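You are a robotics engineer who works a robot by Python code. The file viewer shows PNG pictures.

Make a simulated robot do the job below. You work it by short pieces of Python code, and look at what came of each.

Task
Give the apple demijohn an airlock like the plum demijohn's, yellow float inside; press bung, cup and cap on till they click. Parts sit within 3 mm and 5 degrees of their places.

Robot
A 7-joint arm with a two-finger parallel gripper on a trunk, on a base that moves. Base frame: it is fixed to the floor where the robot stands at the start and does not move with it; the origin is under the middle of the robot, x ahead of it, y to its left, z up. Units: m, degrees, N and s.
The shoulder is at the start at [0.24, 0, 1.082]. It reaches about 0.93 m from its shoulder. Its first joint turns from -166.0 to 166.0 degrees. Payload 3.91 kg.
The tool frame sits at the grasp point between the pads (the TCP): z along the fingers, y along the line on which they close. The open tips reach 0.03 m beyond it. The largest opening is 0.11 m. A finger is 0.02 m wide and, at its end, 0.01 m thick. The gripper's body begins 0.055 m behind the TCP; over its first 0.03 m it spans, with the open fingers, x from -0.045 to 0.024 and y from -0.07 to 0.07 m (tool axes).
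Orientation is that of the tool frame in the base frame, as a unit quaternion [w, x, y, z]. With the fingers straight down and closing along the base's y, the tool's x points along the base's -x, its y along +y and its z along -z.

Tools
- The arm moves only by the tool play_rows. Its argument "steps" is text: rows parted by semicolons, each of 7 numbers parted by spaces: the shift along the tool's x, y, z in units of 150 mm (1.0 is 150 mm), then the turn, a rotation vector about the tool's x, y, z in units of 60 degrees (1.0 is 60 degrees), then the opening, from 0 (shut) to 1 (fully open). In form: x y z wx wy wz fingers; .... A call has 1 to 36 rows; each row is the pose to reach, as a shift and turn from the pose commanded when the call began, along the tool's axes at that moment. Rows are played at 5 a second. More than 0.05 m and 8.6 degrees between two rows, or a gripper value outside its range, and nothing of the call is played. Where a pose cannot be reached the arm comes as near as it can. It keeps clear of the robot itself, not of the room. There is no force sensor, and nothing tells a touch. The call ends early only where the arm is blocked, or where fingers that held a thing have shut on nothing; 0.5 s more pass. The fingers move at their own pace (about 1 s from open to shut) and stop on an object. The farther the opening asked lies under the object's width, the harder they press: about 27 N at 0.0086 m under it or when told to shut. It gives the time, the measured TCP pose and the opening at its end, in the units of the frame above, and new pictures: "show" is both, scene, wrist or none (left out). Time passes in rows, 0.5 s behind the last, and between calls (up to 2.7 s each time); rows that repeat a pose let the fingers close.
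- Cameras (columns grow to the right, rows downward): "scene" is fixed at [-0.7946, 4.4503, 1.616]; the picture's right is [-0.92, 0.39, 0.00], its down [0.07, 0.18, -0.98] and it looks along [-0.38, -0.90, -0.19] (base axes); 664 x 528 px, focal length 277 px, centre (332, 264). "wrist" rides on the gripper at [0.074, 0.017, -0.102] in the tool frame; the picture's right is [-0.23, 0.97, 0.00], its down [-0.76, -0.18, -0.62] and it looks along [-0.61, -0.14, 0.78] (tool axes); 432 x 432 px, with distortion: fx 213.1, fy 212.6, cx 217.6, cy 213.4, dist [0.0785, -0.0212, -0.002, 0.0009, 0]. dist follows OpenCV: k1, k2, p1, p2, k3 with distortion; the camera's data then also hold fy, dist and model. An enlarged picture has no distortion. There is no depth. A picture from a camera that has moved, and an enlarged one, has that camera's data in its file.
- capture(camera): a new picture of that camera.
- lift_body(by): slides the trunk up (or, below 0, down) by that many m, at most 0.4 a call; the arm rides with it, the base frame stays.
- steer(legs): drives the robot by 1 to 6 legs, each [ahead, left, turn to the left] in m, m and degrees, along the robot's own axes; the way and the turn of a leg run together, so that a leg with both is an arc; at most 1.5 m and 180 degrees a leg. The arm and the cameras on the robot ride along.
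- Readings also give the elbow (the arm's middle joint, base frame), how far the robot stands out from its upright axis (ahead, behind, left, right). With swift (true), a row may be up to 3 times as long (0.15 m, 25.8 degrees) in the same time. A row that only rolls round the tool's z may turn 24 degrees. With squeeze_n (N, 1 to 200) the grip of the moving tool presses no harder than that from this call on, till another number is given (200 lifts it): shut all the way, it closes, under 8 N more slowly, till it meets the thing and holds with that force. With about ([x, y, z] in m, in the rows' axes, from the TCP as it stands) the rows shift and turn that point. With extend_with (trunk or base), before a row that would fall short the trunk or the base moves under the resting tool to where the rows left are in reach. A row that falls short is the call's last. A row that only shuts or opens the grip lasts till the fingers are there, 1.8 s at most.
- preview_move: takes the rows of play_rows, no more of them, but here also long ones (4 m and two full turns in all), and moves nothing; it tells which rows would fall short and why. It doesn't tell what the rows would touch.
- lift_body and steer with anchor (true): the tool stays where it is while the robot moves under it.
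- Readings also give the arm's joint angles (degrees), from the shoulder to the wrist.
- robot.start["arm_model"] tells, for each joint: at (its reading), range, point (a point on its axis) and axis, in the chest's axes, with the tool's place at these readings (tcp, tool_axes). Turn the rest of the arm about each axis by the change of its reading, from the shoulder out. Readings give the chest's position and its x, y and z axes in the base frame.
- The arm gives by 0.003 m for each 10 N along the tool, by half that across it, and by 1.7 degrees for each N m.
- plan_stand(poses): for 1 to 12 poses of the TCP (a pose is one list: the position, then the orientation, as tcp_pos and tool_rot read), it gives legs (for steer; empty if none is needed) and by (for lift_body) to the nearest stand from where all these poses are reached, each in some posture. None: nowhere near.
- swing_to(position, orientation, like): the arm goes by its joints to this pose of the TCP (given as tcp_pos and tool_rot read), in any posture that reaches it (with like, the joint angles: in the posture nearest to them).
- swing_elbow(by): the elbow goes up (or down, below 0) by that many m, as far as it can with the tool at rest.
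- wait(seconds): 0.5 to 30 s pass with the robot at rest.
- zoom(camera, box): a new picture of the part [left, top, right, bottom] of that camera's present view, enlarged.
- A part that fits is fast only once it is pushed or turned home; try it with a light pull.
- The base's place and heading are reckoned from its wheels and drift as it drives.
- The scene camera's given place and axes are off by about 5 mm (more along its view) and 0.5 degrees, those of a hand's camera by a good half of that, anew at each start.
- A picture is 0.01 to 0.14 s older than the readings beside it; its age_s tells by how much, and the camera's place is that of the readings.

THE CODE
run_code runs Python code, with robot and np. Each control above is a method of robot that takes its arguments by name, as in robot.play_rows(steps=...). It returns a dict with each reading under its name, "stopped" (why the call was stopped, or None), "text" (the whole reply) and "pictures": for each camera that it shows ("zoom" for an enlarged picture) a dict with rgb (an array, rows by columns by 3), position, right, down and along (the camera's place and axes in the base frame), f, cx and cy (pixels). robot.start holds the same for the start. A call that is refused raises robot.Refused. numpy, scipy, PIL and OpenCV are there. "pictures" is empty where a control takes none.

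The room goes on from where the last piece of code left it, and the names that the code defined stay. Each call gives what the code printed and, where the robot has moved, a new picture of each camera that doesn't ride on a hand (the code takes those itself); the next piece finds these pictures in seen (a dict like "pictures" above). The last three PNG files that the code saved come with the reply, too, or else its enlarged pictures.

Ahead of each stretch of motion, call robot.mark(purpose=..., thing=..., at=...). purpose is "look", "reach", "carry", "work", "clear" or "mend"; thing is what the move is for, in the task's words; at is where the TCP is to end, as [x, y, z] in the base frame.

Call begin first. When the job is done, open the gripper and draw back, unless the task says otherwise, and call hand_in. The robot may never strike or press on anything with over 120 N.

Request:
begin()

```text
The code runs in /workdir/runs/start0.
time: 0.0
tcp_pos: [0.4468, 0.2259, 1.1282]
tool_rot: [0.0, 0.0, 1.0, 0.0]
width: 0.1102
joint angles: [14.3, 99.4, -50.2, 124.9, -56.8, 115.2, -58.4]
elbow: [0.5857, -0.0613, 1.1617]
trunk travel left (down, up): [-0.597, 0.085]
robot x, y, heading: [-0.0006, -0.0005, 0.0]
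stands out: [0.661, 0.34, 0.34, 0.34]
chest position: [0.1408, 0.0008, 1.0822]
chest axes: [[1.0, 0.0, 0.0], [0.0, 1.0, 0.0], [0.0, 0.0, 1.0]]
at 0 s; pictures: scene
```

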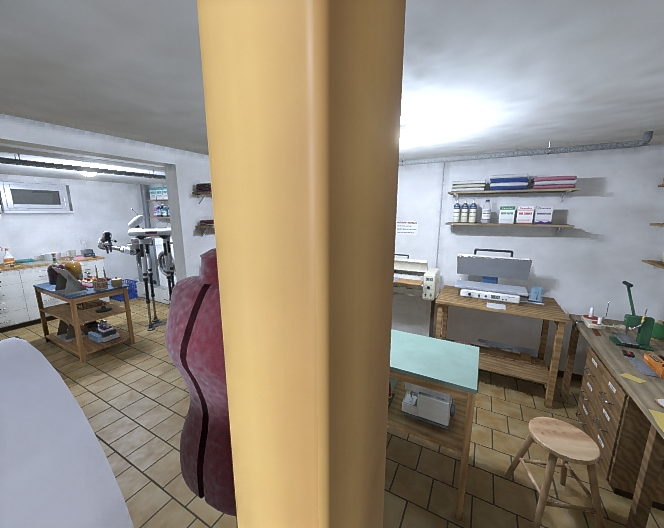

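```python
from PIL import Image
import cv2
print(robot.start.keys())
print(robot.start['arm_model'])
def save(p,name):
    Image.fromarray(p['rgb']).save(name)
z=robot.zoom(camera='scene',box=[20,200,190,370])
print(z['text'])
save(z['pictures']['zoom'],'z1.png')
z=robot.zoom(camera='scene',box=[35,245,135,325])
save(z['pictures']['zoom'],'z2.png')
w=robot.capture(camera='wrist')
print(w['text'])
save(w['pictures']['wrist'],'w.png')
print({k:v for k,v in w['pictures']['wrist'].items() if k!='rgb'})
```

```text
dict_keys(['stopped', 'text', 'time', 'tcp_pos', 'tool_rot', 'width', 'joint angles', 'elbow', 'trunk travel left (down, up)', 'robot x, y, heading', 'stands out', 'chest position', 'chest axes', 'pictures', 'arm_model'])
{'at': [14.27, 99.38, -50.18, 124.86, -56.84, 115.16, -58.39], 'range': [[-164.0, 164.0], [-66.0, 124.0], [-147.0, 147.0], [2.0, 147.0], [-164.0, 164.0], [-115.0, 115.0], [-172.0, 172.0]], 'point': [[0.1, 0.0, 0.1], [0.1, 0.0, 0.0], [0.2033, -0.0263, 0.0176], [0.4473, -0.0604, 0.081], [0.4222, 0.0369, 0.1474], [0.3061, 0.2256, 0.2515], [0.306, 0.2256, 0.1815]], 'axis': [[0.0, 0.0, -1.0], [-0.2465, -0.9691, 0.0], [0.9562, -0.2432, 0.163], [-0.2792, -0.5898, 0.7577], [-0.4742, 0.7709, 0.4253], [-0.8517, -0.524, 0.0002], [-0.0002, 0.0, -1.0]], 'slides': [False, False, False, False, False, False, False], 'tcp': [0.306, 0.2256, 0.0465], 'tool_axes': [[-1.0, 0.0001, 0.0002], [0.0001, 1.0, 0.0], [-0.0002, 0.0, -1.0]]}
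3.11 times; it has an f, cx and cy of its own
taken
{'position': array([0.3722, 0.2414, 1.2305]), 'right': array([ 0.2269,  0.9739, -0.0016]), 'down': array([ 0.7611, -0.1763,  0.6243]), 'along': array([ 0.6077, -0.143 , -0.7812]), 'f': 213.1, 'cx': 217.6, 'cy': 213.4, 'fy': 212.6, 'dist': array([ 0.0785, -0.0212, -0.002 ,  0.0009,  0.    ]), 'model': 'radial', 'age_s': 0.042}
at 0 s; pictures: z1.png, z2.png, w.png
```

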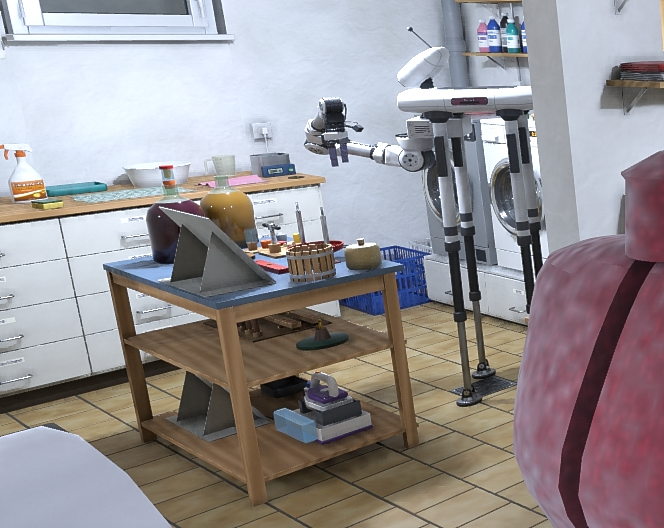

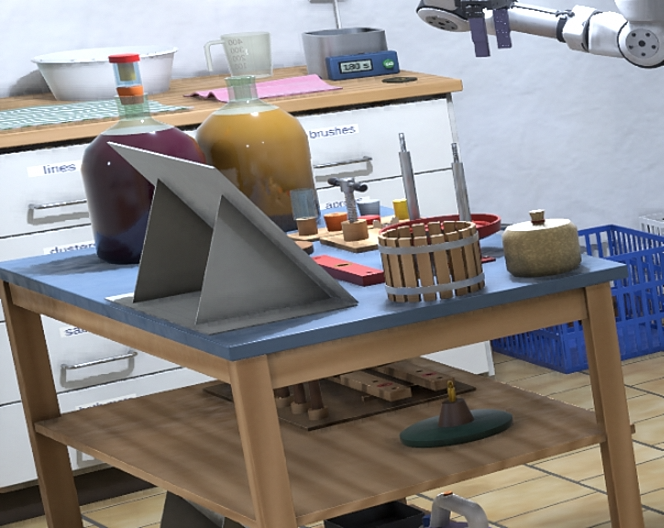

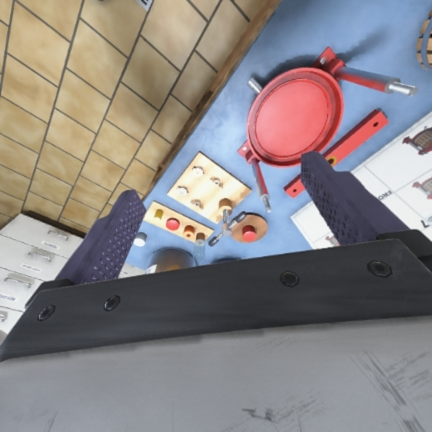

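```python
z=robot.zoom(camera='scene',box=[42,248,112,304])
save(z['pictures']['zoom'],'z1.png'); ZS1=z['pictures']['zoom']
print({k:v for k,v in ZS1.items() if k!='rgb'})
z=robot.zoom(camera='wrist',box=[120,140,280,300])
save(z['pictures']['zoom'],'z2.png'); ZW0=z['pictures']['zoom']
print({k:v for k,v in ZW0.items() if k!='rgb'})
z=robot.zoom(camera='wrist',box=[130,185,220,275])
save(z['pictures']['zoom'],'z3.png'); ZW0b=z['pictures']['zoom']
W0=w['pictures']['wrist']
```

```text
{'position': array([-0.7946,  4.4503,  1.616 ]), 'right': array([-0.9209,  0.3898,  0.    ]), 'down': array([ 0.0748,  0.1767, -0.9814]), 'along': array([-0.3826, -0.9038, -0.1918]), 'f': 2614.0, 'cx': 2736.3, 'cy': 150.9, 'age_s': 0.088}
{'position': array([0.3722, 0.2414, 1.2305]), 'right': array([ 0.2269,  0.9739, -0.0016]), 'down': array([ 0.7611, -0.1763,  0.6243]), 'along': array([ 0.6077, -0.143 , -0.7812]), 'f': 580.2, 'cx': 262.5, 'cy': 198.0, 'age_s': 0.042}
at 0 s; pictures: z1.png, z2.png, z3.png
```

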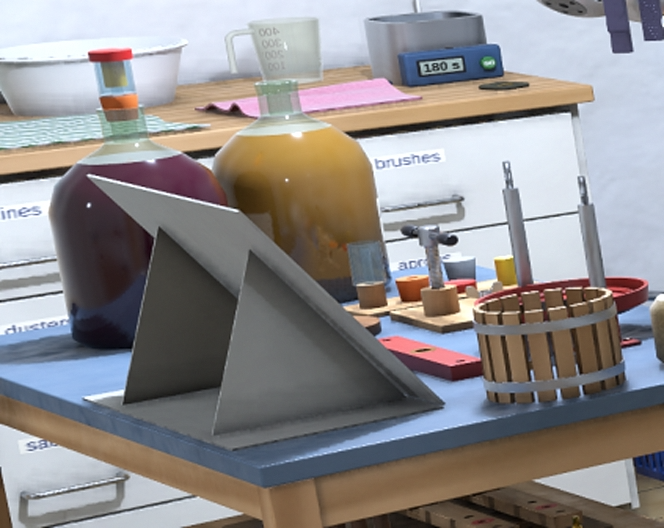

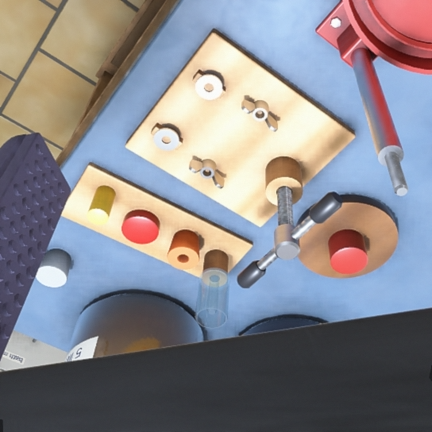

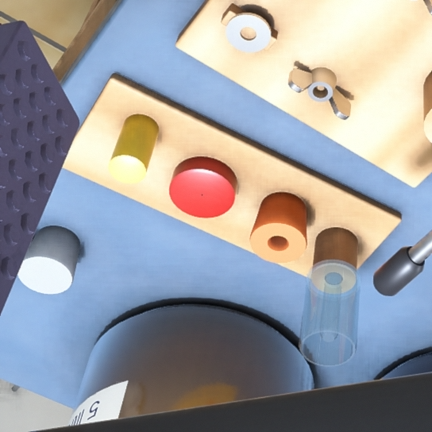

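```python
from scipy.spatial.transform import Rotation as Rot
np.set_printoptions(precision=4,suppress=True)
def ray(p,u,v):
    if 'dist' in p and p.get('dist') is not None:
        K=np.array([[p['f'],0,p['cx']],[0,p.get('fy',p['f']),p['cy']],[0,0,1]])
        x,y=cv2.undistortPoints(np.array([[[u,v]]],float),K,np.array(p['dist'],float))[0,0]
    else:
        x=(u-p['cx'])/p['f'];y=(v-p['cy'])/p.get('fy',p['f'])
    d=np.array(p['right'])*x+np.array(p['down'])*y+np.array(p['along'])
    return np.array(p['position']),d/np.linalg.norm(d)
def proj(p,X):
    X=np.atleast_2d(X)-np.array(p['position'])
    c=np.stack([X@p['right'],X@p['down'],X@p['along']],1)
    if 'dist' in p and p.get('dist') is not None:
        K=np.array([[p['f'],0,p['cx']],[0,p.get('fy',p['f']),p['cy']],[0,0,1]])
        return cv2.projectPoints(c,np.zeros(3),np.zeros(3),K,np.array(p['dist'],float))[0][:,0]
    return np.stack([p['cx']+p['f']*c[:,0]/c[:,2],p['cy']+p.get('fy',p['f'])*c[:,1]/c[:,2]],1)
def tri(obs):
    A=np.zeros((3,3));b=np.zeros(3);rs=[]
    for p,u,v in obs:
        o,d=ray(p,u,v);M=np.eye(3)-np.outer(d,d);A+=M;b+=M@o;rs.append((o,M))
    X=np.linalg.solve(A,b)
    return X,[round(float(np.linalg.norm(M@(X-o))),4) for o,M in rs]
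def onz(p,u,v,z):
    o,d=ray(p,u,v);return o+d*(z-o[2])/d[2]
print('float',tri([(ZS1,505,258),(ZW0b,128,167)]))
print('bung',tri([(ZS1,412,279),(ZW0b,278,243)]))
print('cup',tri([(ZS1,366,243),(ZW0b,328,345)]))
print('grey',tri([(ZS1,459,259),(ZW0b,45,275)]))
print('cap',tri([(ZS1,460,282),(ZW0b,202,192)]))
print('post',tri([(ZS1,506,161),(ZW0,402,192)]))
print('T',tri([(ZS1,429,227),(ZW0,288,251)]))
for i,b in enumerate([[46,248,64,266],[62,250,80,268],[76,268,100,288]]):
    z=robot.zoom(camera='scene',box=b);print(z['text'])
    save(z['pictures']['zoom'],f'z{i}.png'); globals()[f'ZS{i+2}']=z['pictures']['zoom']
```

```text
float (array([ 0.6909, -0.0074,  0.7808]), [0.0126, 0.0126])
bung (array([0.7727, 0.0553, 0.7746]), [0.0127, 0.0127])
cup (array([0.8029, 0.0834, 0.8346]), [0.0125, 0.0125])
grey (array([ 0.7731, -0.102 ,  0.7673]), [0.0127, 0.0127])
cap (array([0.7365, 0.0159, 0.7572]), [0.013, 0.013])
post (array([0.5797, 0.2704, 0.9619]), [0.0121, 0.0121])
T (array([0.7   , 0.1827, 0.8672]), [0.0124, 0.0124])
16.00 times; it has an f, cx and cy of its own
16.00 times; it has an f, cx and cy of its own
16.00 times; it has an f, cx and cy of its own
at 0 s; pictures: z0.png, z1.png, z2.png
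```

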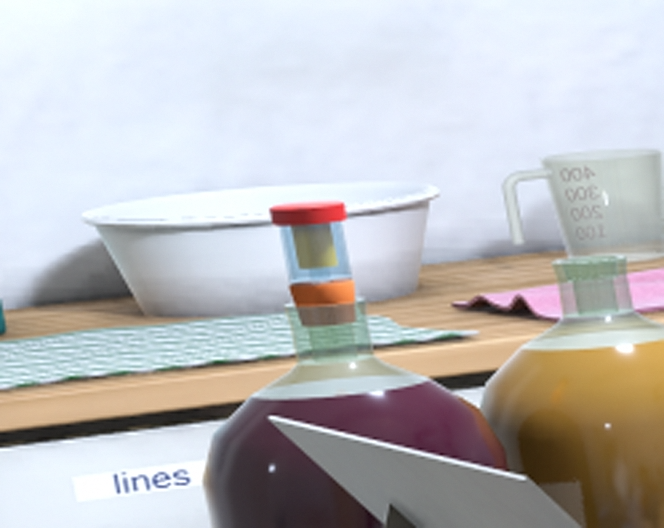

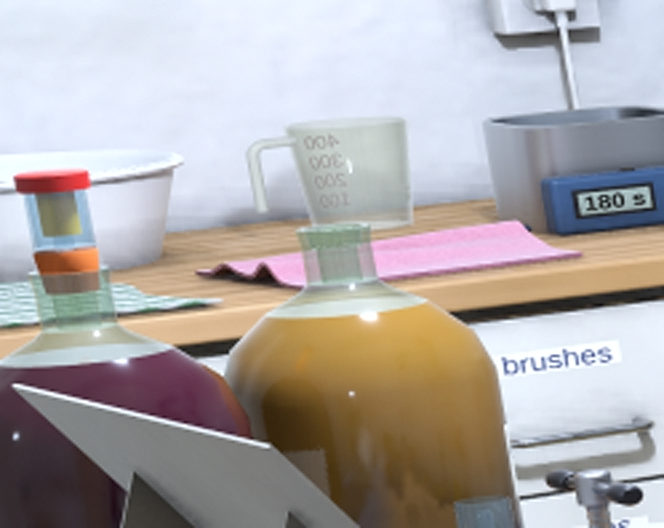

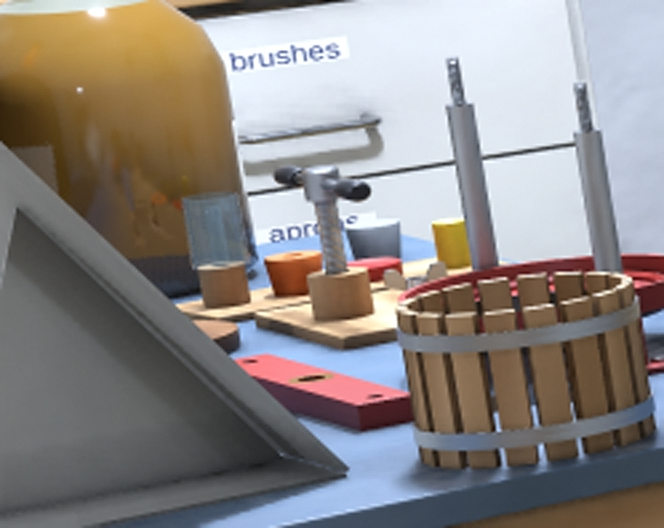

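```python
z=robot.zoom(camera='scene',box=[95,228,125,258]);ZG=z['pictures']['zoom']
pts=np.array([[0.4468,0.2259-0.06,1.0982],[0.4468,0.2259+0.06,1.0982],[0.3722,0.2414,1.2305]])
im=ZG['rgb'].copy()
for q in proj(ZG,pts):
    print(q);cv2.circle(im,(int(q[0]),int(q[1])),3,(255,0,0),-1)
Image.fromarray(im).save('z0.png')
```

```text
[314.9967 402.0578]
[261.9924 423.4827]
[374.1702 240.4946]
at 0 s; pictures: z0.png
```

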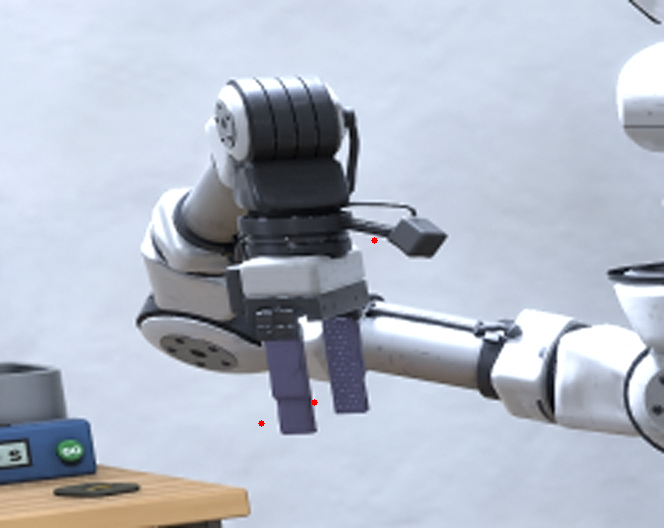

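```python
_,d_obs=ray(ZG,325,422.5);_,d_true=ray(ZG,288.5,412.8)
ax=np.cross(d_obs,d_true);RS=Rot.from_rotvec(ax);print(np.degrees(np.linalg.norm(ax)))
def fixS(p):
    q=dict(p)
    for k in('right','down','along'):q[k]=RS.apply(p[k])
    return q
S1=fixS(ZS1)
print('float',tri([(S1,505,258),(ZW0b,128,167)]))
print('bung',tri([(S1,412,279),(ZW0b,278,243)]))
print('cup',tri([(S1,366,243),(ZW0b,328,345)]))
print('grey',tri([(S1,459,259),(ZW0b,45,275)]))
print('cap',tri([(S1,460,282),(ZW0b,202,192)]))
print('post',tri([(S1,506,161),(ZW0,402,192)]))
print('T',tri([(S1,429,227),(ZW0,288,251)]))
for zt in (0.72,0.73,0.74):
    P=np.array([onz(ZW0b,u,v,zt) for u,v in [(97,340),(140,311),(200,302),(260,318),(300,350)]])
    A=np.c_[2*P[:,:2],np.ones(len(P))];s=np.linalg.lstsq(A,(P[:,:2]**2).sum(1),rcond=None)[0]
    print(zt,s[:2],np.sqrt(s[2]+s[0]**2+s[1]**2))
    print(onz(ZW0,285,315,zt))
for nm,(u,v) in dict(apple=(277,82),plum=(110,50)).items():
    o,d=ray(S1,u,v)
    for y in (-0.1,-0.05,0,0.05,0.1,0.15,0.2):
        print(nm,o+d*(y-o[1])/d[1])
```

```text
0.29939211832255047
float (array([ 0.7035, -0.007 ,  0.7841]), [0.0002, 0.0002])
bung (array([0.787 , 0.0546, 0.7764]), [0.0008, 0.0008])
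cup (array([0.8191, 0.0817, 0.8354]), [0.0011, 0.0011])
grey (array([ 0.7878, -0.104 ,  0.7694]), [0.0002, 0.0002])
cap (array([0.7499, 0.0158, 0.7598]), [0.0008, 0.0008])
post (array([0.5922, 0.2726, 0.9641]), [0.0009, 0.0009])
T (array([0.7139, 0.1833, 0.8689]), [0.001, 0.001])
0.72 [ 0.9656 -0.0717] 0.08529955623878455
[0.972  0.1317 0.72  ]
0.73 [ 0.954  -0.0656] 0.08362865405976215
[0.9602 0.1339 0.73  ]
0.74 [ 0.9423 -0.0594] 0.08195775188075397
[0.9485 0.136  0.74  ]
apple [ 0.9496 -0.1     1.0337]
apple [ 0.9304 -0.05    1.0401]
apple [0.9112 0.     1.0465]
apple [0.8921 0.05   1.0529]
apple [0.8729 0.1    1.0593]
apple [0.8537 0.15   1.0657]
apple [0.8346 0.2    1.0721]
plum [ 1.1168 -0.1     1.0882]
plum [ 1.0958 -0.05    1.094 ]
plum [1.0748 0.     1.0998]
plum [1.0538 0.05   1.1056]
plum [1.0328 0.1    1.1114]
plum [1.0118 0.15   1.1172]
plum [0.9908 0.2    1.123 ]
at 0 s; pictures: none, as the robot has not moved
```

```python
for uv in [(282,2),(215,100),(147,196)]:
    print(onz(W0,*uv,0.73))
a=onz(W0,282,2,0.73);b=onz(W0,147,196,0.73);e=(b-a)/np.linalg.norm(b-a);n=np.array([-e[1],e[0],0]);print(e,n,np.degrees(np.arctan2(n[1],n[0])),a@n)
print('handle ends',onz(ZW0,243,283,0.865),onz(ZW0,335,198,0.865))
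print('posts',onz(W0,412,91,0.964))
def quat_yaw(yaw):
    R=Rot.from_euler('z',yaw,degrees=True)*Rot.from_quat([0,1,0,0])
    x,y,z,w=R.as_quat();return [w,x,y,z]
poses=[[0.787,0.055,0.79]+quat_yaw(37),[0.7035,-0.007,0.8]+quat_yaw(37),[0.82,0.08,0.83]+quat_yaw(37),[0.94,-0.06,1.2]+quat_yaw(37),[0.94,-0.06,1.06]+quat_yaw(37)]
print(robot.plan_stand(poses=poses))
z=robot.zoom(camera='scene',box=[110,200,210,345]);save(z['pictures']['zoom'],'z0.png')
Image.fromarray(W0['rgb']).resize((1080,1080),Image.LANCZOS).save('w.png')
```

```text
[0.3574 0.3509 0.73  ]
[0.4663 0.2129 0.73  ]
[ 0.6561 -0.0288  0.73  ]
[ 0.6183 -0.786   0.    ] [0.786  0.6183 0.    ] 38.19077694579484 0.4978662685860538
handle ends [0.7493 0.1346 0.865 ] [0.6697 0.2314 0.865 ]
posts [0.4653 0.4289 0.964 ]
{'stopped': None, 'text': 'legs: [[0.225, -0.15, 0.0]]\nby: 0.0', 'legs': [[0.225, -0.15, 0.0]], 'by': 0.0, 'pictures': {}}
at 0 s; pictures: scene, z0.png, w.png
```

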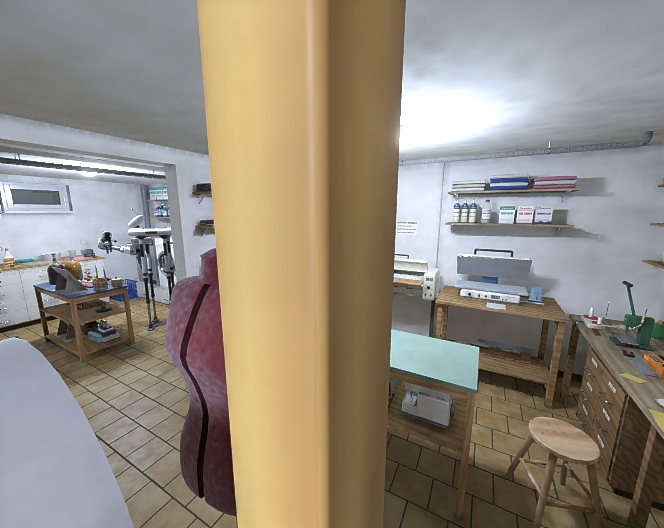

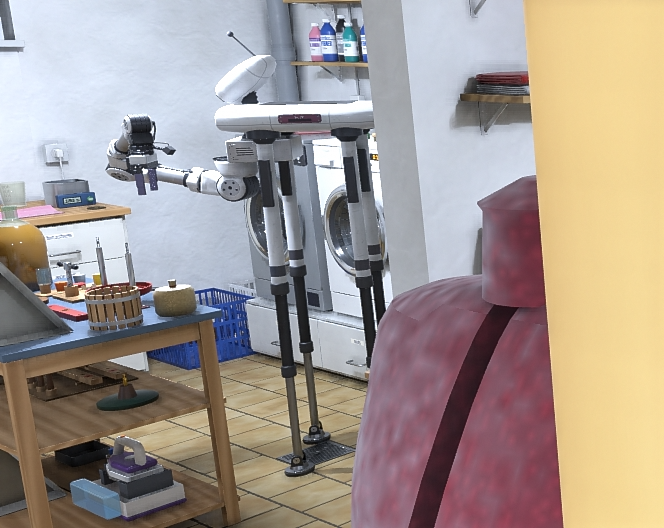

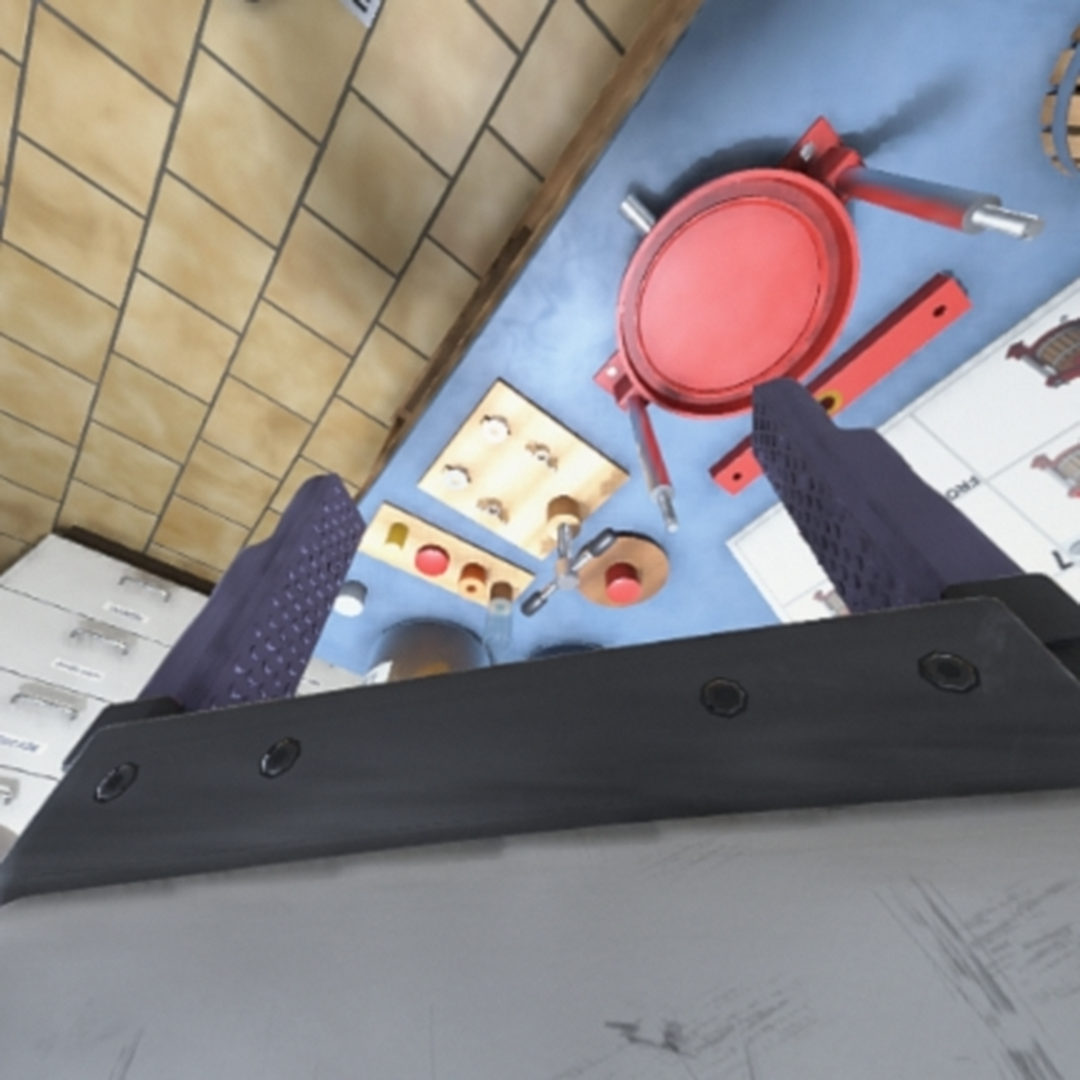

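```python
def Rq(q): return Rot.from_quat([q[1],q[2],q[3],q[0]])
def Ryaw(yaw): return Rot.from_euler('z',yaw,degrees=True)*Rot.from_quat([0,1,0,0])
robot.mark(purpose='reach',thing='bung',at=[0.617,0.096,1.198])
r=robot.steer(legs=[[0.17,-0.13,0]]);print(r['text'])
r=robot.lift_body(by=0.07);print(r['text'])
LAST=r
w=robot.capture(camera='wrist');W1=w['pictures']['wrist']
def big(p,name,s=2): 
    im=Image.fromarray(p['rgb'] if isinstance(p,dict) else p);im.resize((im.width*s,im.height*s),Image.LANCZOS).save(name)
big(W1,'w.png')
print({k:v for k,v in W1.items() if k!='rgb'})
```

```text
time: 2.0
tcp_pos: [0.6162, 0.0953, 1.1281]
tool_rot: [0.0, 0.0, 1.0, 0.0]
width: 0.1102
joint angles: [14.3, 99.4, -50.2, 124.9, -56.8, 115.2, -58.4]
elbow: [0.7587, -0.1873, 1.1638]
trunk travel left (down, up): [-0.597, 0.085]
robot x, y, heading: [0.1711, -0.1282, -0.1]
stands out: [0.662, 0.34, 0.34, 0.34]
chest position: [0.3092, -0.1305, 1.0821]
chest axes: [[1.0, -0.0002, -0.0004], [0.0002, 1.0, 0.0002], [0.0004, -0.0002, 1.0]]
time: 3.4
tcp_pos: [0.616, 0.0948, 1.1994]
tool_rot: [0.0, 0.0, 1.0, 0.0]
width: 0.1102
joint angles: [14.4, 99.4, -50.3, 124.9, -56.8, 115.1, -58.4]
elbow: [0.7539, -0.1915, 1.2318]
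trunk travel left (down, up): [-0.667, 0.015]
robot x, y, heading: [0.1716, -0.1285, -0.1]
stands out: [0.661, 0.34, 0.34, 0.34]
chest position: [0.3107, -0.1306, 1.1515]
chest axes: [[1.0, -0.0001, -0.0002], [0.0001, 1.0, 0.0], [0.0002, 0.0, 1.0]]
{'position': array([0.5433, 0.1104, 1.3006]), 'right': array([ 0.2291,  0.9734, -0.0004]), 'down': array([ 0.7621, -0.1792,  0.6222]), 'along': array([ 0.6056, -0.1428, -0.7829]), 'f': 213.1, 'cx': 217.6, 'cy': 213.4, 'fy': 212.6, 'dist': array([ 0.0785, -0.0212, -0.002 ,  0.0009,  0.    ]), 'model': 'radial', 'age_s': 0.043}
at 3 s; pictures: scene, w.png
```

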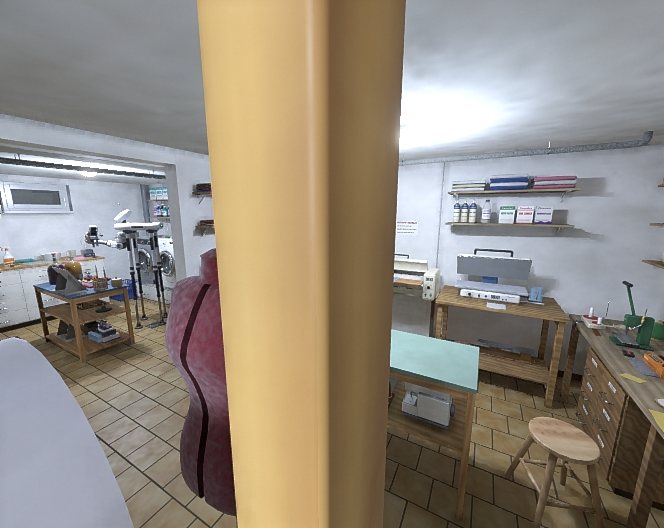

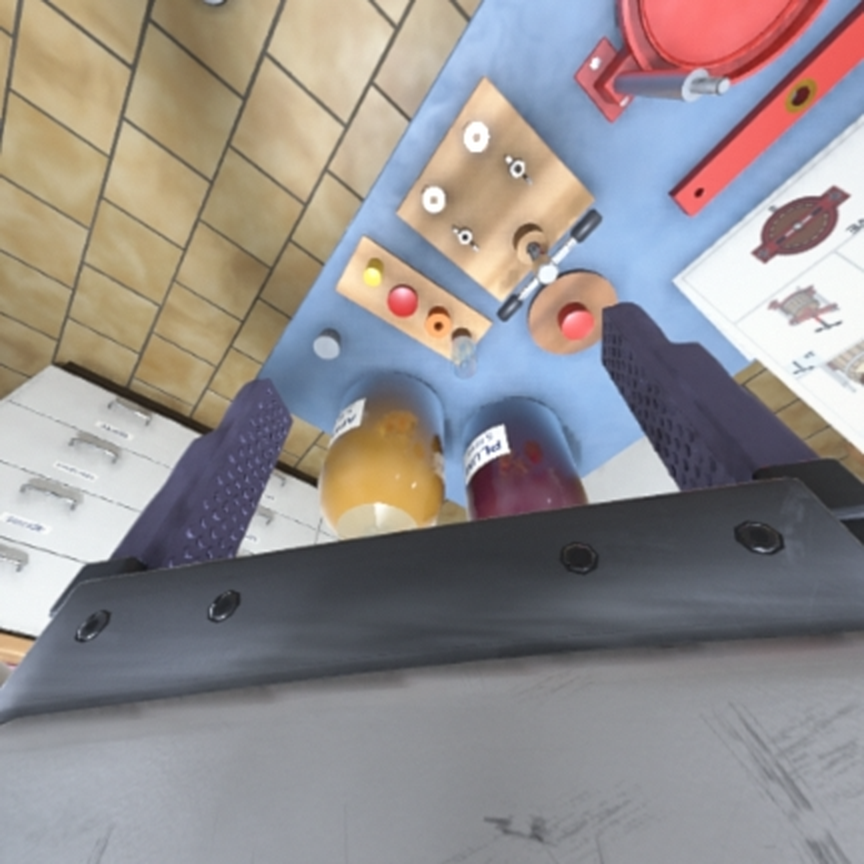

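```python
from scipy.interpolate import CubicSpline
from scipy.spatial.transform import Slerp
CMD={'p':np.array([0.6165,0.0948,1.1985]),'R':Ryaw(-0.05),'g':1.0}
def rows_from(poses):
    out=[]
    for p,R,g in poses:
        d=CMD['R'].inv().apply(np.array(p)-CMD['p'])/0.15
        w=np.degrees((CMD['R'].inv()*R).as_rotvec())/60
        out.append(' '.join(f'{x:.5f}' for x in list(d)+list(w)+[min(1,max(0,g))]))
    return '; '.join(out)
def path(wps,R1=None,g1=None,step=0.035,rad=0.05,nmin=3,rfrac=(0,1),gfrac=(0,1)):
    P=[CMD['p']]+[np.array(w,float) for w in wps]
    pts=[P[0]]
    for i in range(1,len(P)-1):
        a,b,c=P[i-1],P[i],P[i+1]
        la,lc=np.linalg.norm(a-b),np.linalg.norm(c-b)
        rr=rad[i-1] if hasattr(rad,'__len__') else rad
        ra=min(rr,la*(1 if i==1 else .5));rc=min(rr,lc*(1 if i==len(P)-2 else .5))
        s=b+(a-b)/la*ra;e=b+(c-b)/lc*rc
        for t in np.linspace(0,1,20):pts.append((1-t)**2*s+2*t*(1-t)*b+t*t*e)
    pts.append(P[-1]);pts=np.array(pts)
    L=np.r_[0,np.cumsum(np.linalg.norm(np.diff(pts,axis=0),axis=1)+1e-12)]
    R1=CMD['R'] if R1 is None else R1;g1=CMD['g'] if g1 is None else g1
    rv=(CMD['R'].inv()*R1).as_rotvec();ang=np.degrees(np.linalg.norm(rv))
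    n=int(max(nmin,np.ceil(1.5*L[-1]/step),np.ceil(1.5*ang/(rfrac[1]-rfrac[0])/7.5)))
    out=[]
    for k in range(1,n+1):
        t=k/n;s=3*t*t-2*t**3
        p=np.array([np.interp(s*L[-1],L,pts[:,j]) for j in range(3)])
        sr=np.clip((s-rfrac[0])/(rfrac[1]-rfrac[0]),0,1);sg=np.clip((s-gfrac[0])/(gfrac[1]-gfrac[0]),0,1)
        out.append((p,CMD['R']*Rot.from_rotvec(rv*sr),CMD['g']+(g1-CMD['g'])*sg))
    return out
LOG=[]
def play(poses,**kw):
    global LAST
    r=robot.play_rows(steps=rows_from(poses),show='wrist',**kw)
    CMD['p'],CMD['R'],CMD['g']=np.array(poses[-1][0]),poses[-1][1],poses[-1][2]
    LAST=r;w=r['pictures']['wrist']
    LOG.append(dict(cmd=dict(CMD),r=r,w=w))
    print('#',len(LOG)-1,'stopped',r['stopped'],'t',r['time'],'tcp',r['tcp_pos'],'cmd',CMD['p'],'err mm',(np.array(r['tcp_pos'])-CMD['p'])*1000,'width',r['width'])
    print('  rot err deg',np.degrees((Rq(r['tool_rot'])*CMD['R'].inv()).as_rotvec()),'joints',r['joint angles'],'elbow',r['elbow'],'chest',r['chest position'])
    print('  cam in cmd tool frame mm',CMD['R'].inv().apply(w['position']-CMD['p'])*1000,'along',CMD['R'].inv().apply(w['along']),'right',CMD['R'].inv().apply(w['right']))
    if r['stopped']:print(r['text'])
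    return w
def zw(X,half=36,name=None,w=None):
    w=w or LOG[-1]['w'];u,v=proj(w,X)[0]
    u=int(round(np.clip(u,half,432-half)));v=int(round(np.clip(v,half,432-half)))
    p=robot.zoom(camera='wrist',box=[u-half,v-half,u+half,v+half])['pictures']['zoom']
    if name:big(p,name)
    return p
Z1_tray=zw([0.765,0.04,0.77],45,'z0.png',W1)
Z1_T=zw([0.714,0.183,0.865],45,'z1.png',W1)
pp=path([[0.787,0.055,1.19],[0.787,0.055,0.80]],Ryaw(38),0.6,step=0.045,rfrac=(0,0.5))
print(robot.preview_move(steps=rows_from(pp))['text'])
pp=[(np.array(p),Ryaw(y),0.5) for p,y in [([0.787,0.055,1.15],20),([0.787,0.055,0.8],38),([0.787,0.055,1.1],38),([0.94,-0.06,1.19],38),([0.94,-0.06,1.06],38),([0.94,-0.06,1.19],38),([0.70,-0.007,1.1],38),([0.70,-0.007,0.79],38)]]
print(robot.preview_move(steps=rows_from(pp))['text'])
def camat(p,R):
    R0=Ryaw(0);q=dict(W0);q['position']=np.array(p)+R.apply([0.074,0.017,-0.102])
    for k in('right','down','along'):q[k]=(R*R0.inv()).apply(W0[k])
    return q
for p,y in [([0.787,0.055,1.19],0),([0.787,0.055,1.19],15),([0.787,0.055,1.19],38),([0.787,0.04,1.15],10),([0.80,0.03,1.17],10)]:
    print(p,y,proj(camat(p,Ryaw(y)),[[0.94,-0.06,1.04],[1.03,0.11,1.11],[1.03,0.11,1.04]]).round().tolist())
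```

```text
every row is in reach
every row is in reach
[0.787, 0.055, 1.19] 0 [[171.0, 237.0], [290.0, 293.0], [279.0, 256.0]]
[0.787, 0.055, 1.19] 15 [[142.0, 225.0], [248.0, 299.0], [243.0, 264.0]]
[0.787, 0.055, 1.19] 38 [[96.0, 193.0], [185.0, 299.0], [190.0, 263.0]]
[0.787, 0.04, 1.15] 10 [[155.0, 248.0], [277.0, 325.0], [267.0, 281.0]]
[0.8, 0.03, 1.17] 10 [[163.0, 232.0], [282.0, 306.0], [272.0, 266.0]]
at 3 s; pictures: scene, z0.png, z1.png
```

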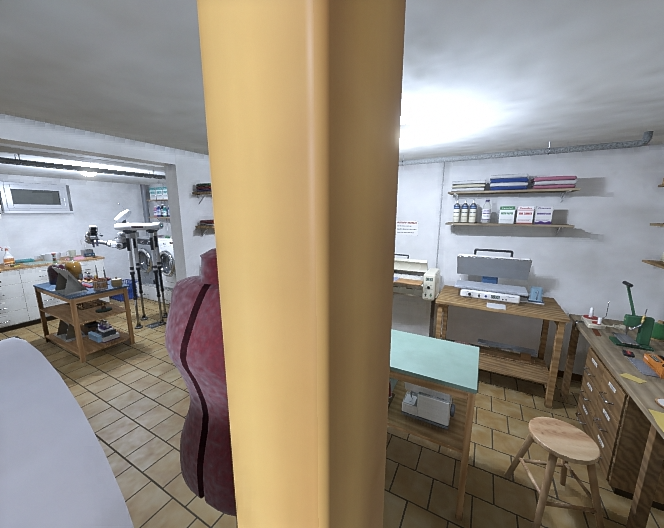

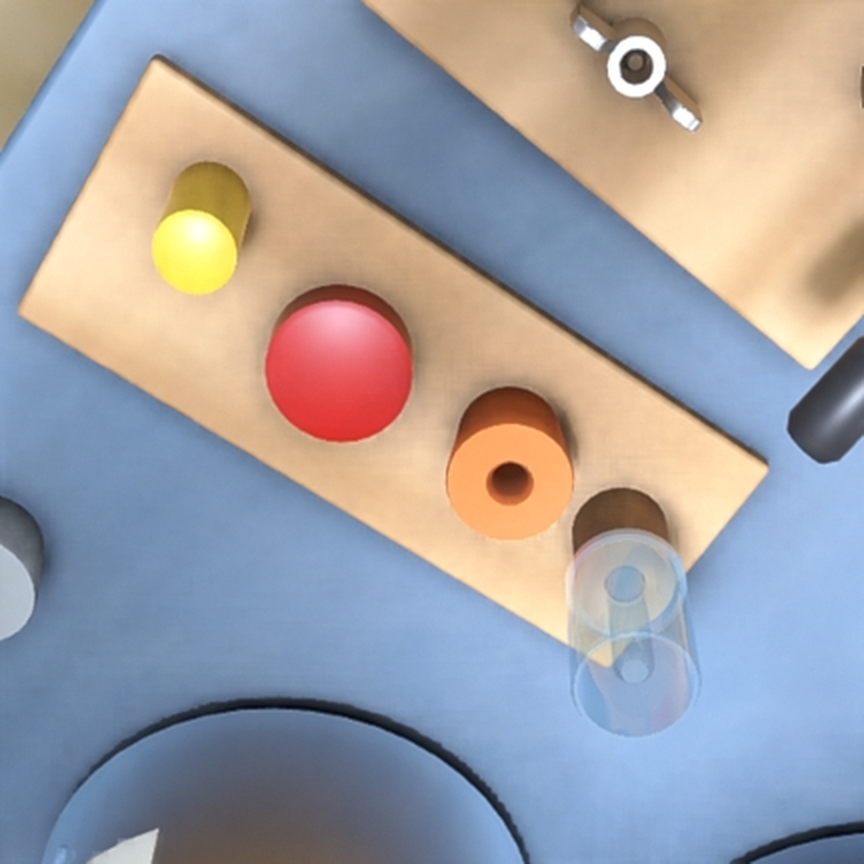

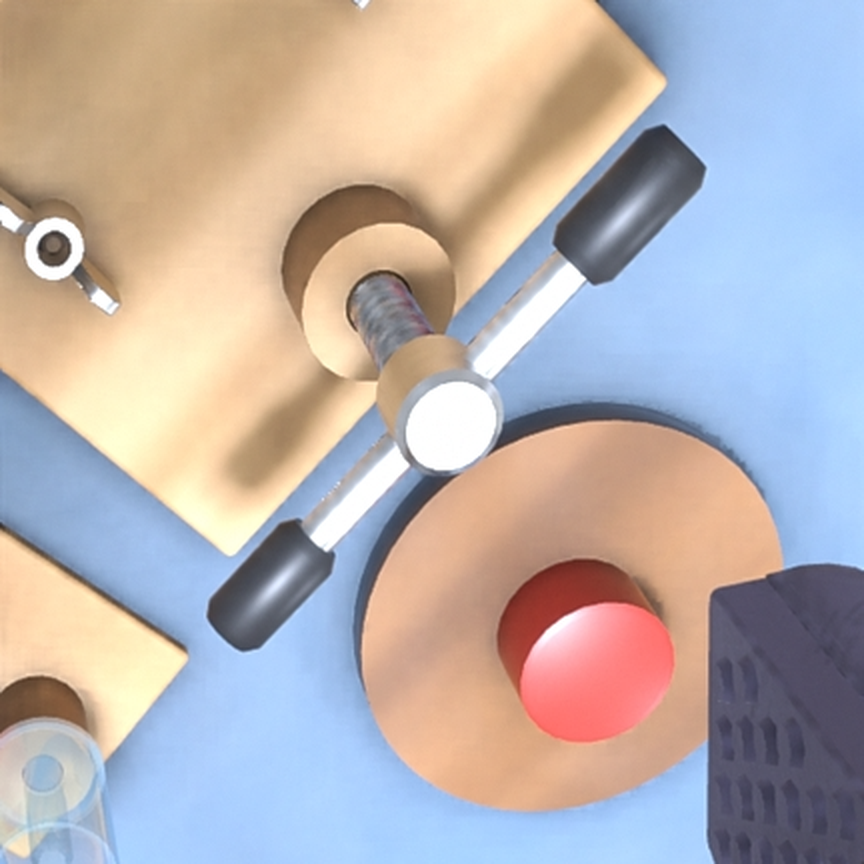

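```python
def h(p,u,v): return (p,(u+.5)/2-.5,(v+.5)/2-.5)
print('float',tri([h(Z1_tray,195,252),(ZW0b,128,168)]))
print('bung',tri([h(Z1_tray,509,483),(ZW0b,278,243)]))
print('cup',tri([h(Z1_tray,636,685),(ZW0b,328,346)]))
print('cap',tri([h(Z1_tray,339,371),(ZW0b,202,193)]))
print('T',tri([h(Z1_T,450,424),(ZW0,288,251)]))
print('Tend',tri([h(Z1_T,226,636),(ZW0,243,283)]))
robot.mark(purpose='reach',thing='bung',at=[0.787,0.055,0.795])
w=play(path([[0.775,0.057,1.15]],Ryaw(15),1.0,step=0.045))
big(w,'w.png')
Z2_mouth=zw([0.94,-0.06,1.04],36,'z0.png')
Z2_tray=zw([0.765,0.04,0.77],55,'z1.png')
```

```text
float (array([ 0.6995, -0.0034,  0.7909]), [0.0002, 0.0002])
bung (array([0.7803, 0.0581, 0.7849]), [0.0001, 0.0001])
cup (array([0.8177, 0.0828, 0.839 ]), [0.0002, 0.0002])
cap (array([0.7466, 0.0188, 0.7663]), [0.0002, 0.0002])
T (array([0.7115, 0.184 , 0.8729]), [0.0, 0.0])
Tend (array([0.7521, 0.1337, 0.8622]), [0.0001, 0.0001])
# 0 stopped None t 5.3 tcp [0.7766, 0.056, 1.1498] cmd [0.775 0.057 1.15 ] err mm [ 1.6 -1.  -0.2] width 0.1102
  rot err deg [-0.1136 -0.015   0.2877] joints [33.4, 108.0, -69.9, 112.7, -65.4, 100.7, -110.3] elbow [0.7084, -0.2907, 1.2734] chest [0.3105, -0.1307, 1.1513]
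  cam in cmd tool frame mm [  74.4198   15.9031 -102.6   ] along [-0.6068 -0.1426  0.782 ] right [-0.2255  0.9742  0.0026]
at 5 s; pictures: scene, w.png, z0.png, z1.png
```

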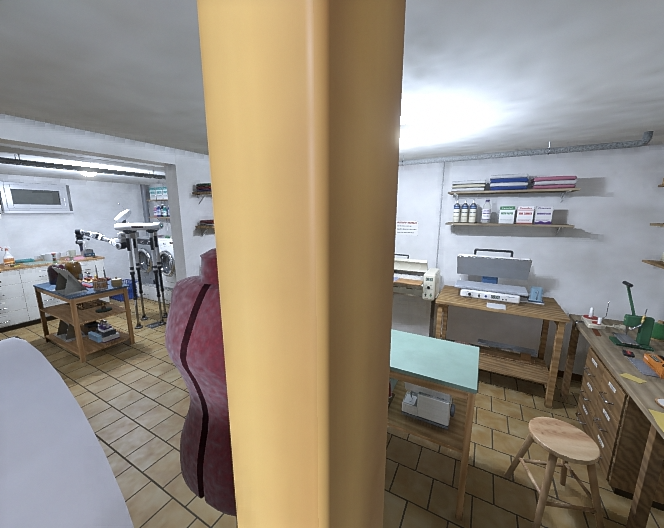

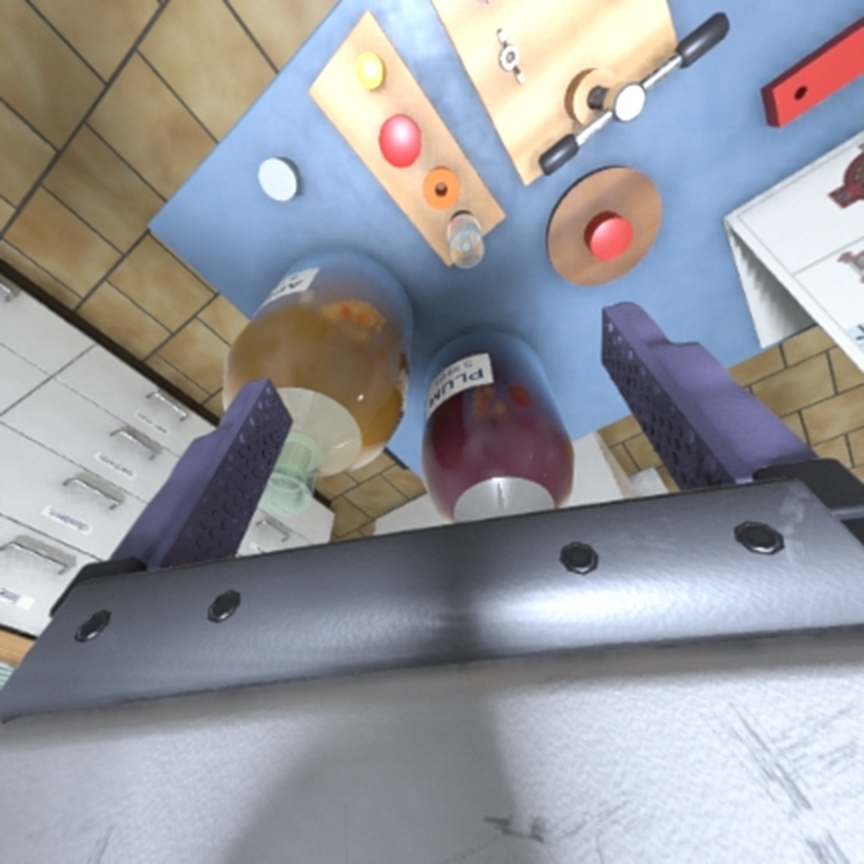

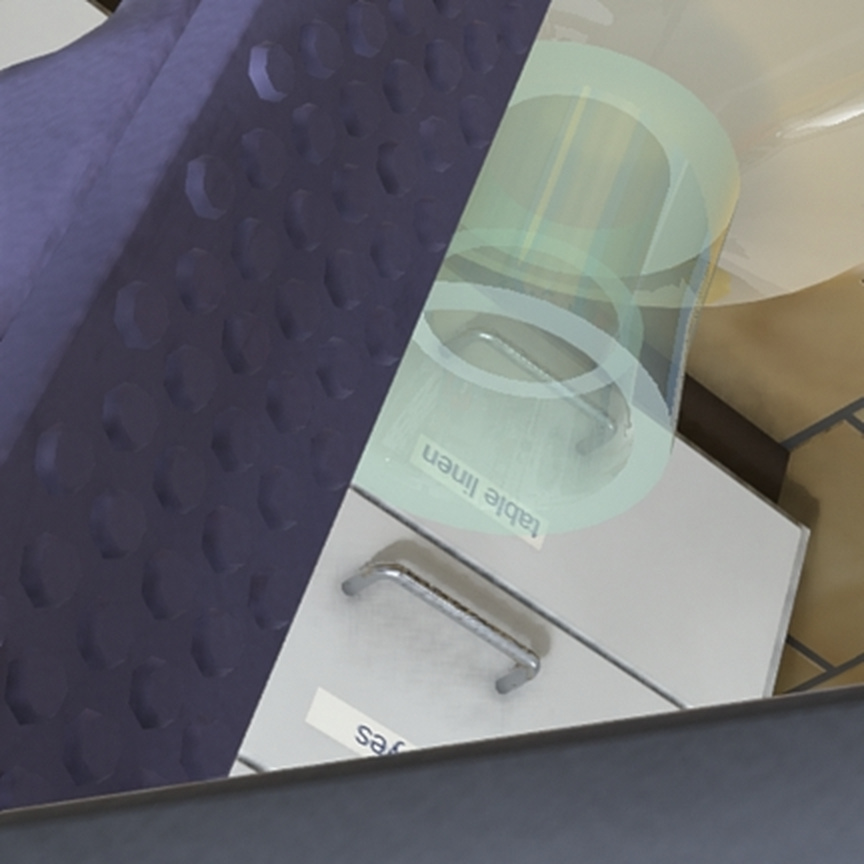

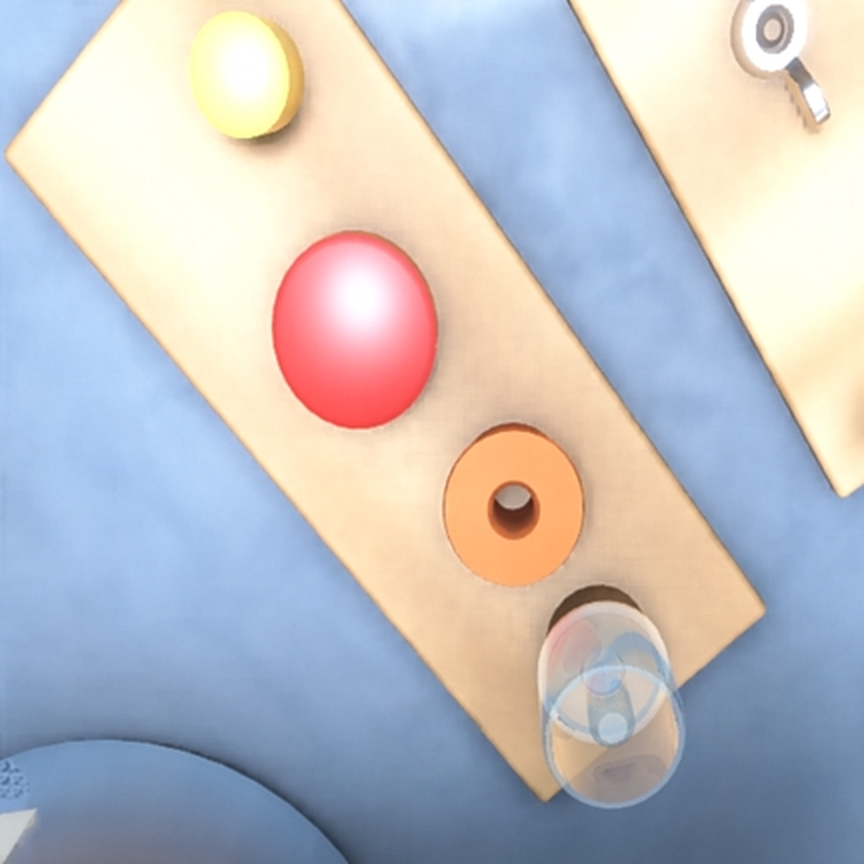

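```python
Z2_T=zw([0.712,0.184,0.873],55)
print('float',tri([h(Z1_tray,195,252),(ZW0b,128,168),h(Z2_tray,240,74)]))
print('bung',tri([h(Z1_tray,509,483),(ZW0b,278,243),h(Z2_tray,513,510)]))
print('cup',tri([h(Z1_tray,636,685),(ZW0b,328,346),h(Z2_tray,614,736)]))
print('cap',tri([h(Z1_tray,339,371),(ZW0b,202,193),h(Z2_tray,354,333)]))
print('mouth',tri([h(Z2_mouth,505,407),(S1,277,83)]))
w=play(path([[0.780,0.058,0.895]],Ryaw(38),0.58,step=0.045))
big(w,'w.png')
Z3_bung=zw([0.780,0.058,0.78],36,'z0.png')
Z3_cup=zw([0.818,0.083,0.815],45,'z1.png')
Z3_cap=zw([0.7466,0.0188,0.7663],40)
Z3_float=zw([0.6995,-0.0034,0.7909],40)
Z3_T=zw([0.7521,0.1337,0.8622],50)
```

```text
float (array([ 0.6994, -0.0026,  0.7914]), [0.0005, 0.0007, 0.0011])
bung (array([0.7807, 0.0587, 0.7849]), [0.0006, 0.0007, 0.0013])
cup (array([0.8175, 0.0835, 0.8397]), [0.0005, 0.0008, 0.0012])
cap (array([0.7472, 0.0191, 0.7657]), [0.0004, 0.0008, 0.0012])
mouth (array([ 0.9315, -0.0488,  1.0401]), [0.0018, 0.0018])
# 1 stopped None t 7.8 tcp [0.779, 0.0582, 0.8937] cmd [0.78  0.058 0.895] err mm [-1.   0.2 -1.3] width 0.0629
  rot err deg [-0.0746  0.2166  0.2827] joints [33.0, 89.2, -97.7, 120.4, -94.4, 83.8, -130.6] elbow [0.7317, -0.2999, 1.1422] chest [0.3105, -0.1307, 1.1513]
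  cam in cmd tool frame mm [  75.288    15.5479 -102.7   ] along [-0.6047 -0.1361  0.7847] right [-0.2216  0.9751 -0.0016]
at 8 s; pictures: scene, w.png, z0.png, z1.png
```

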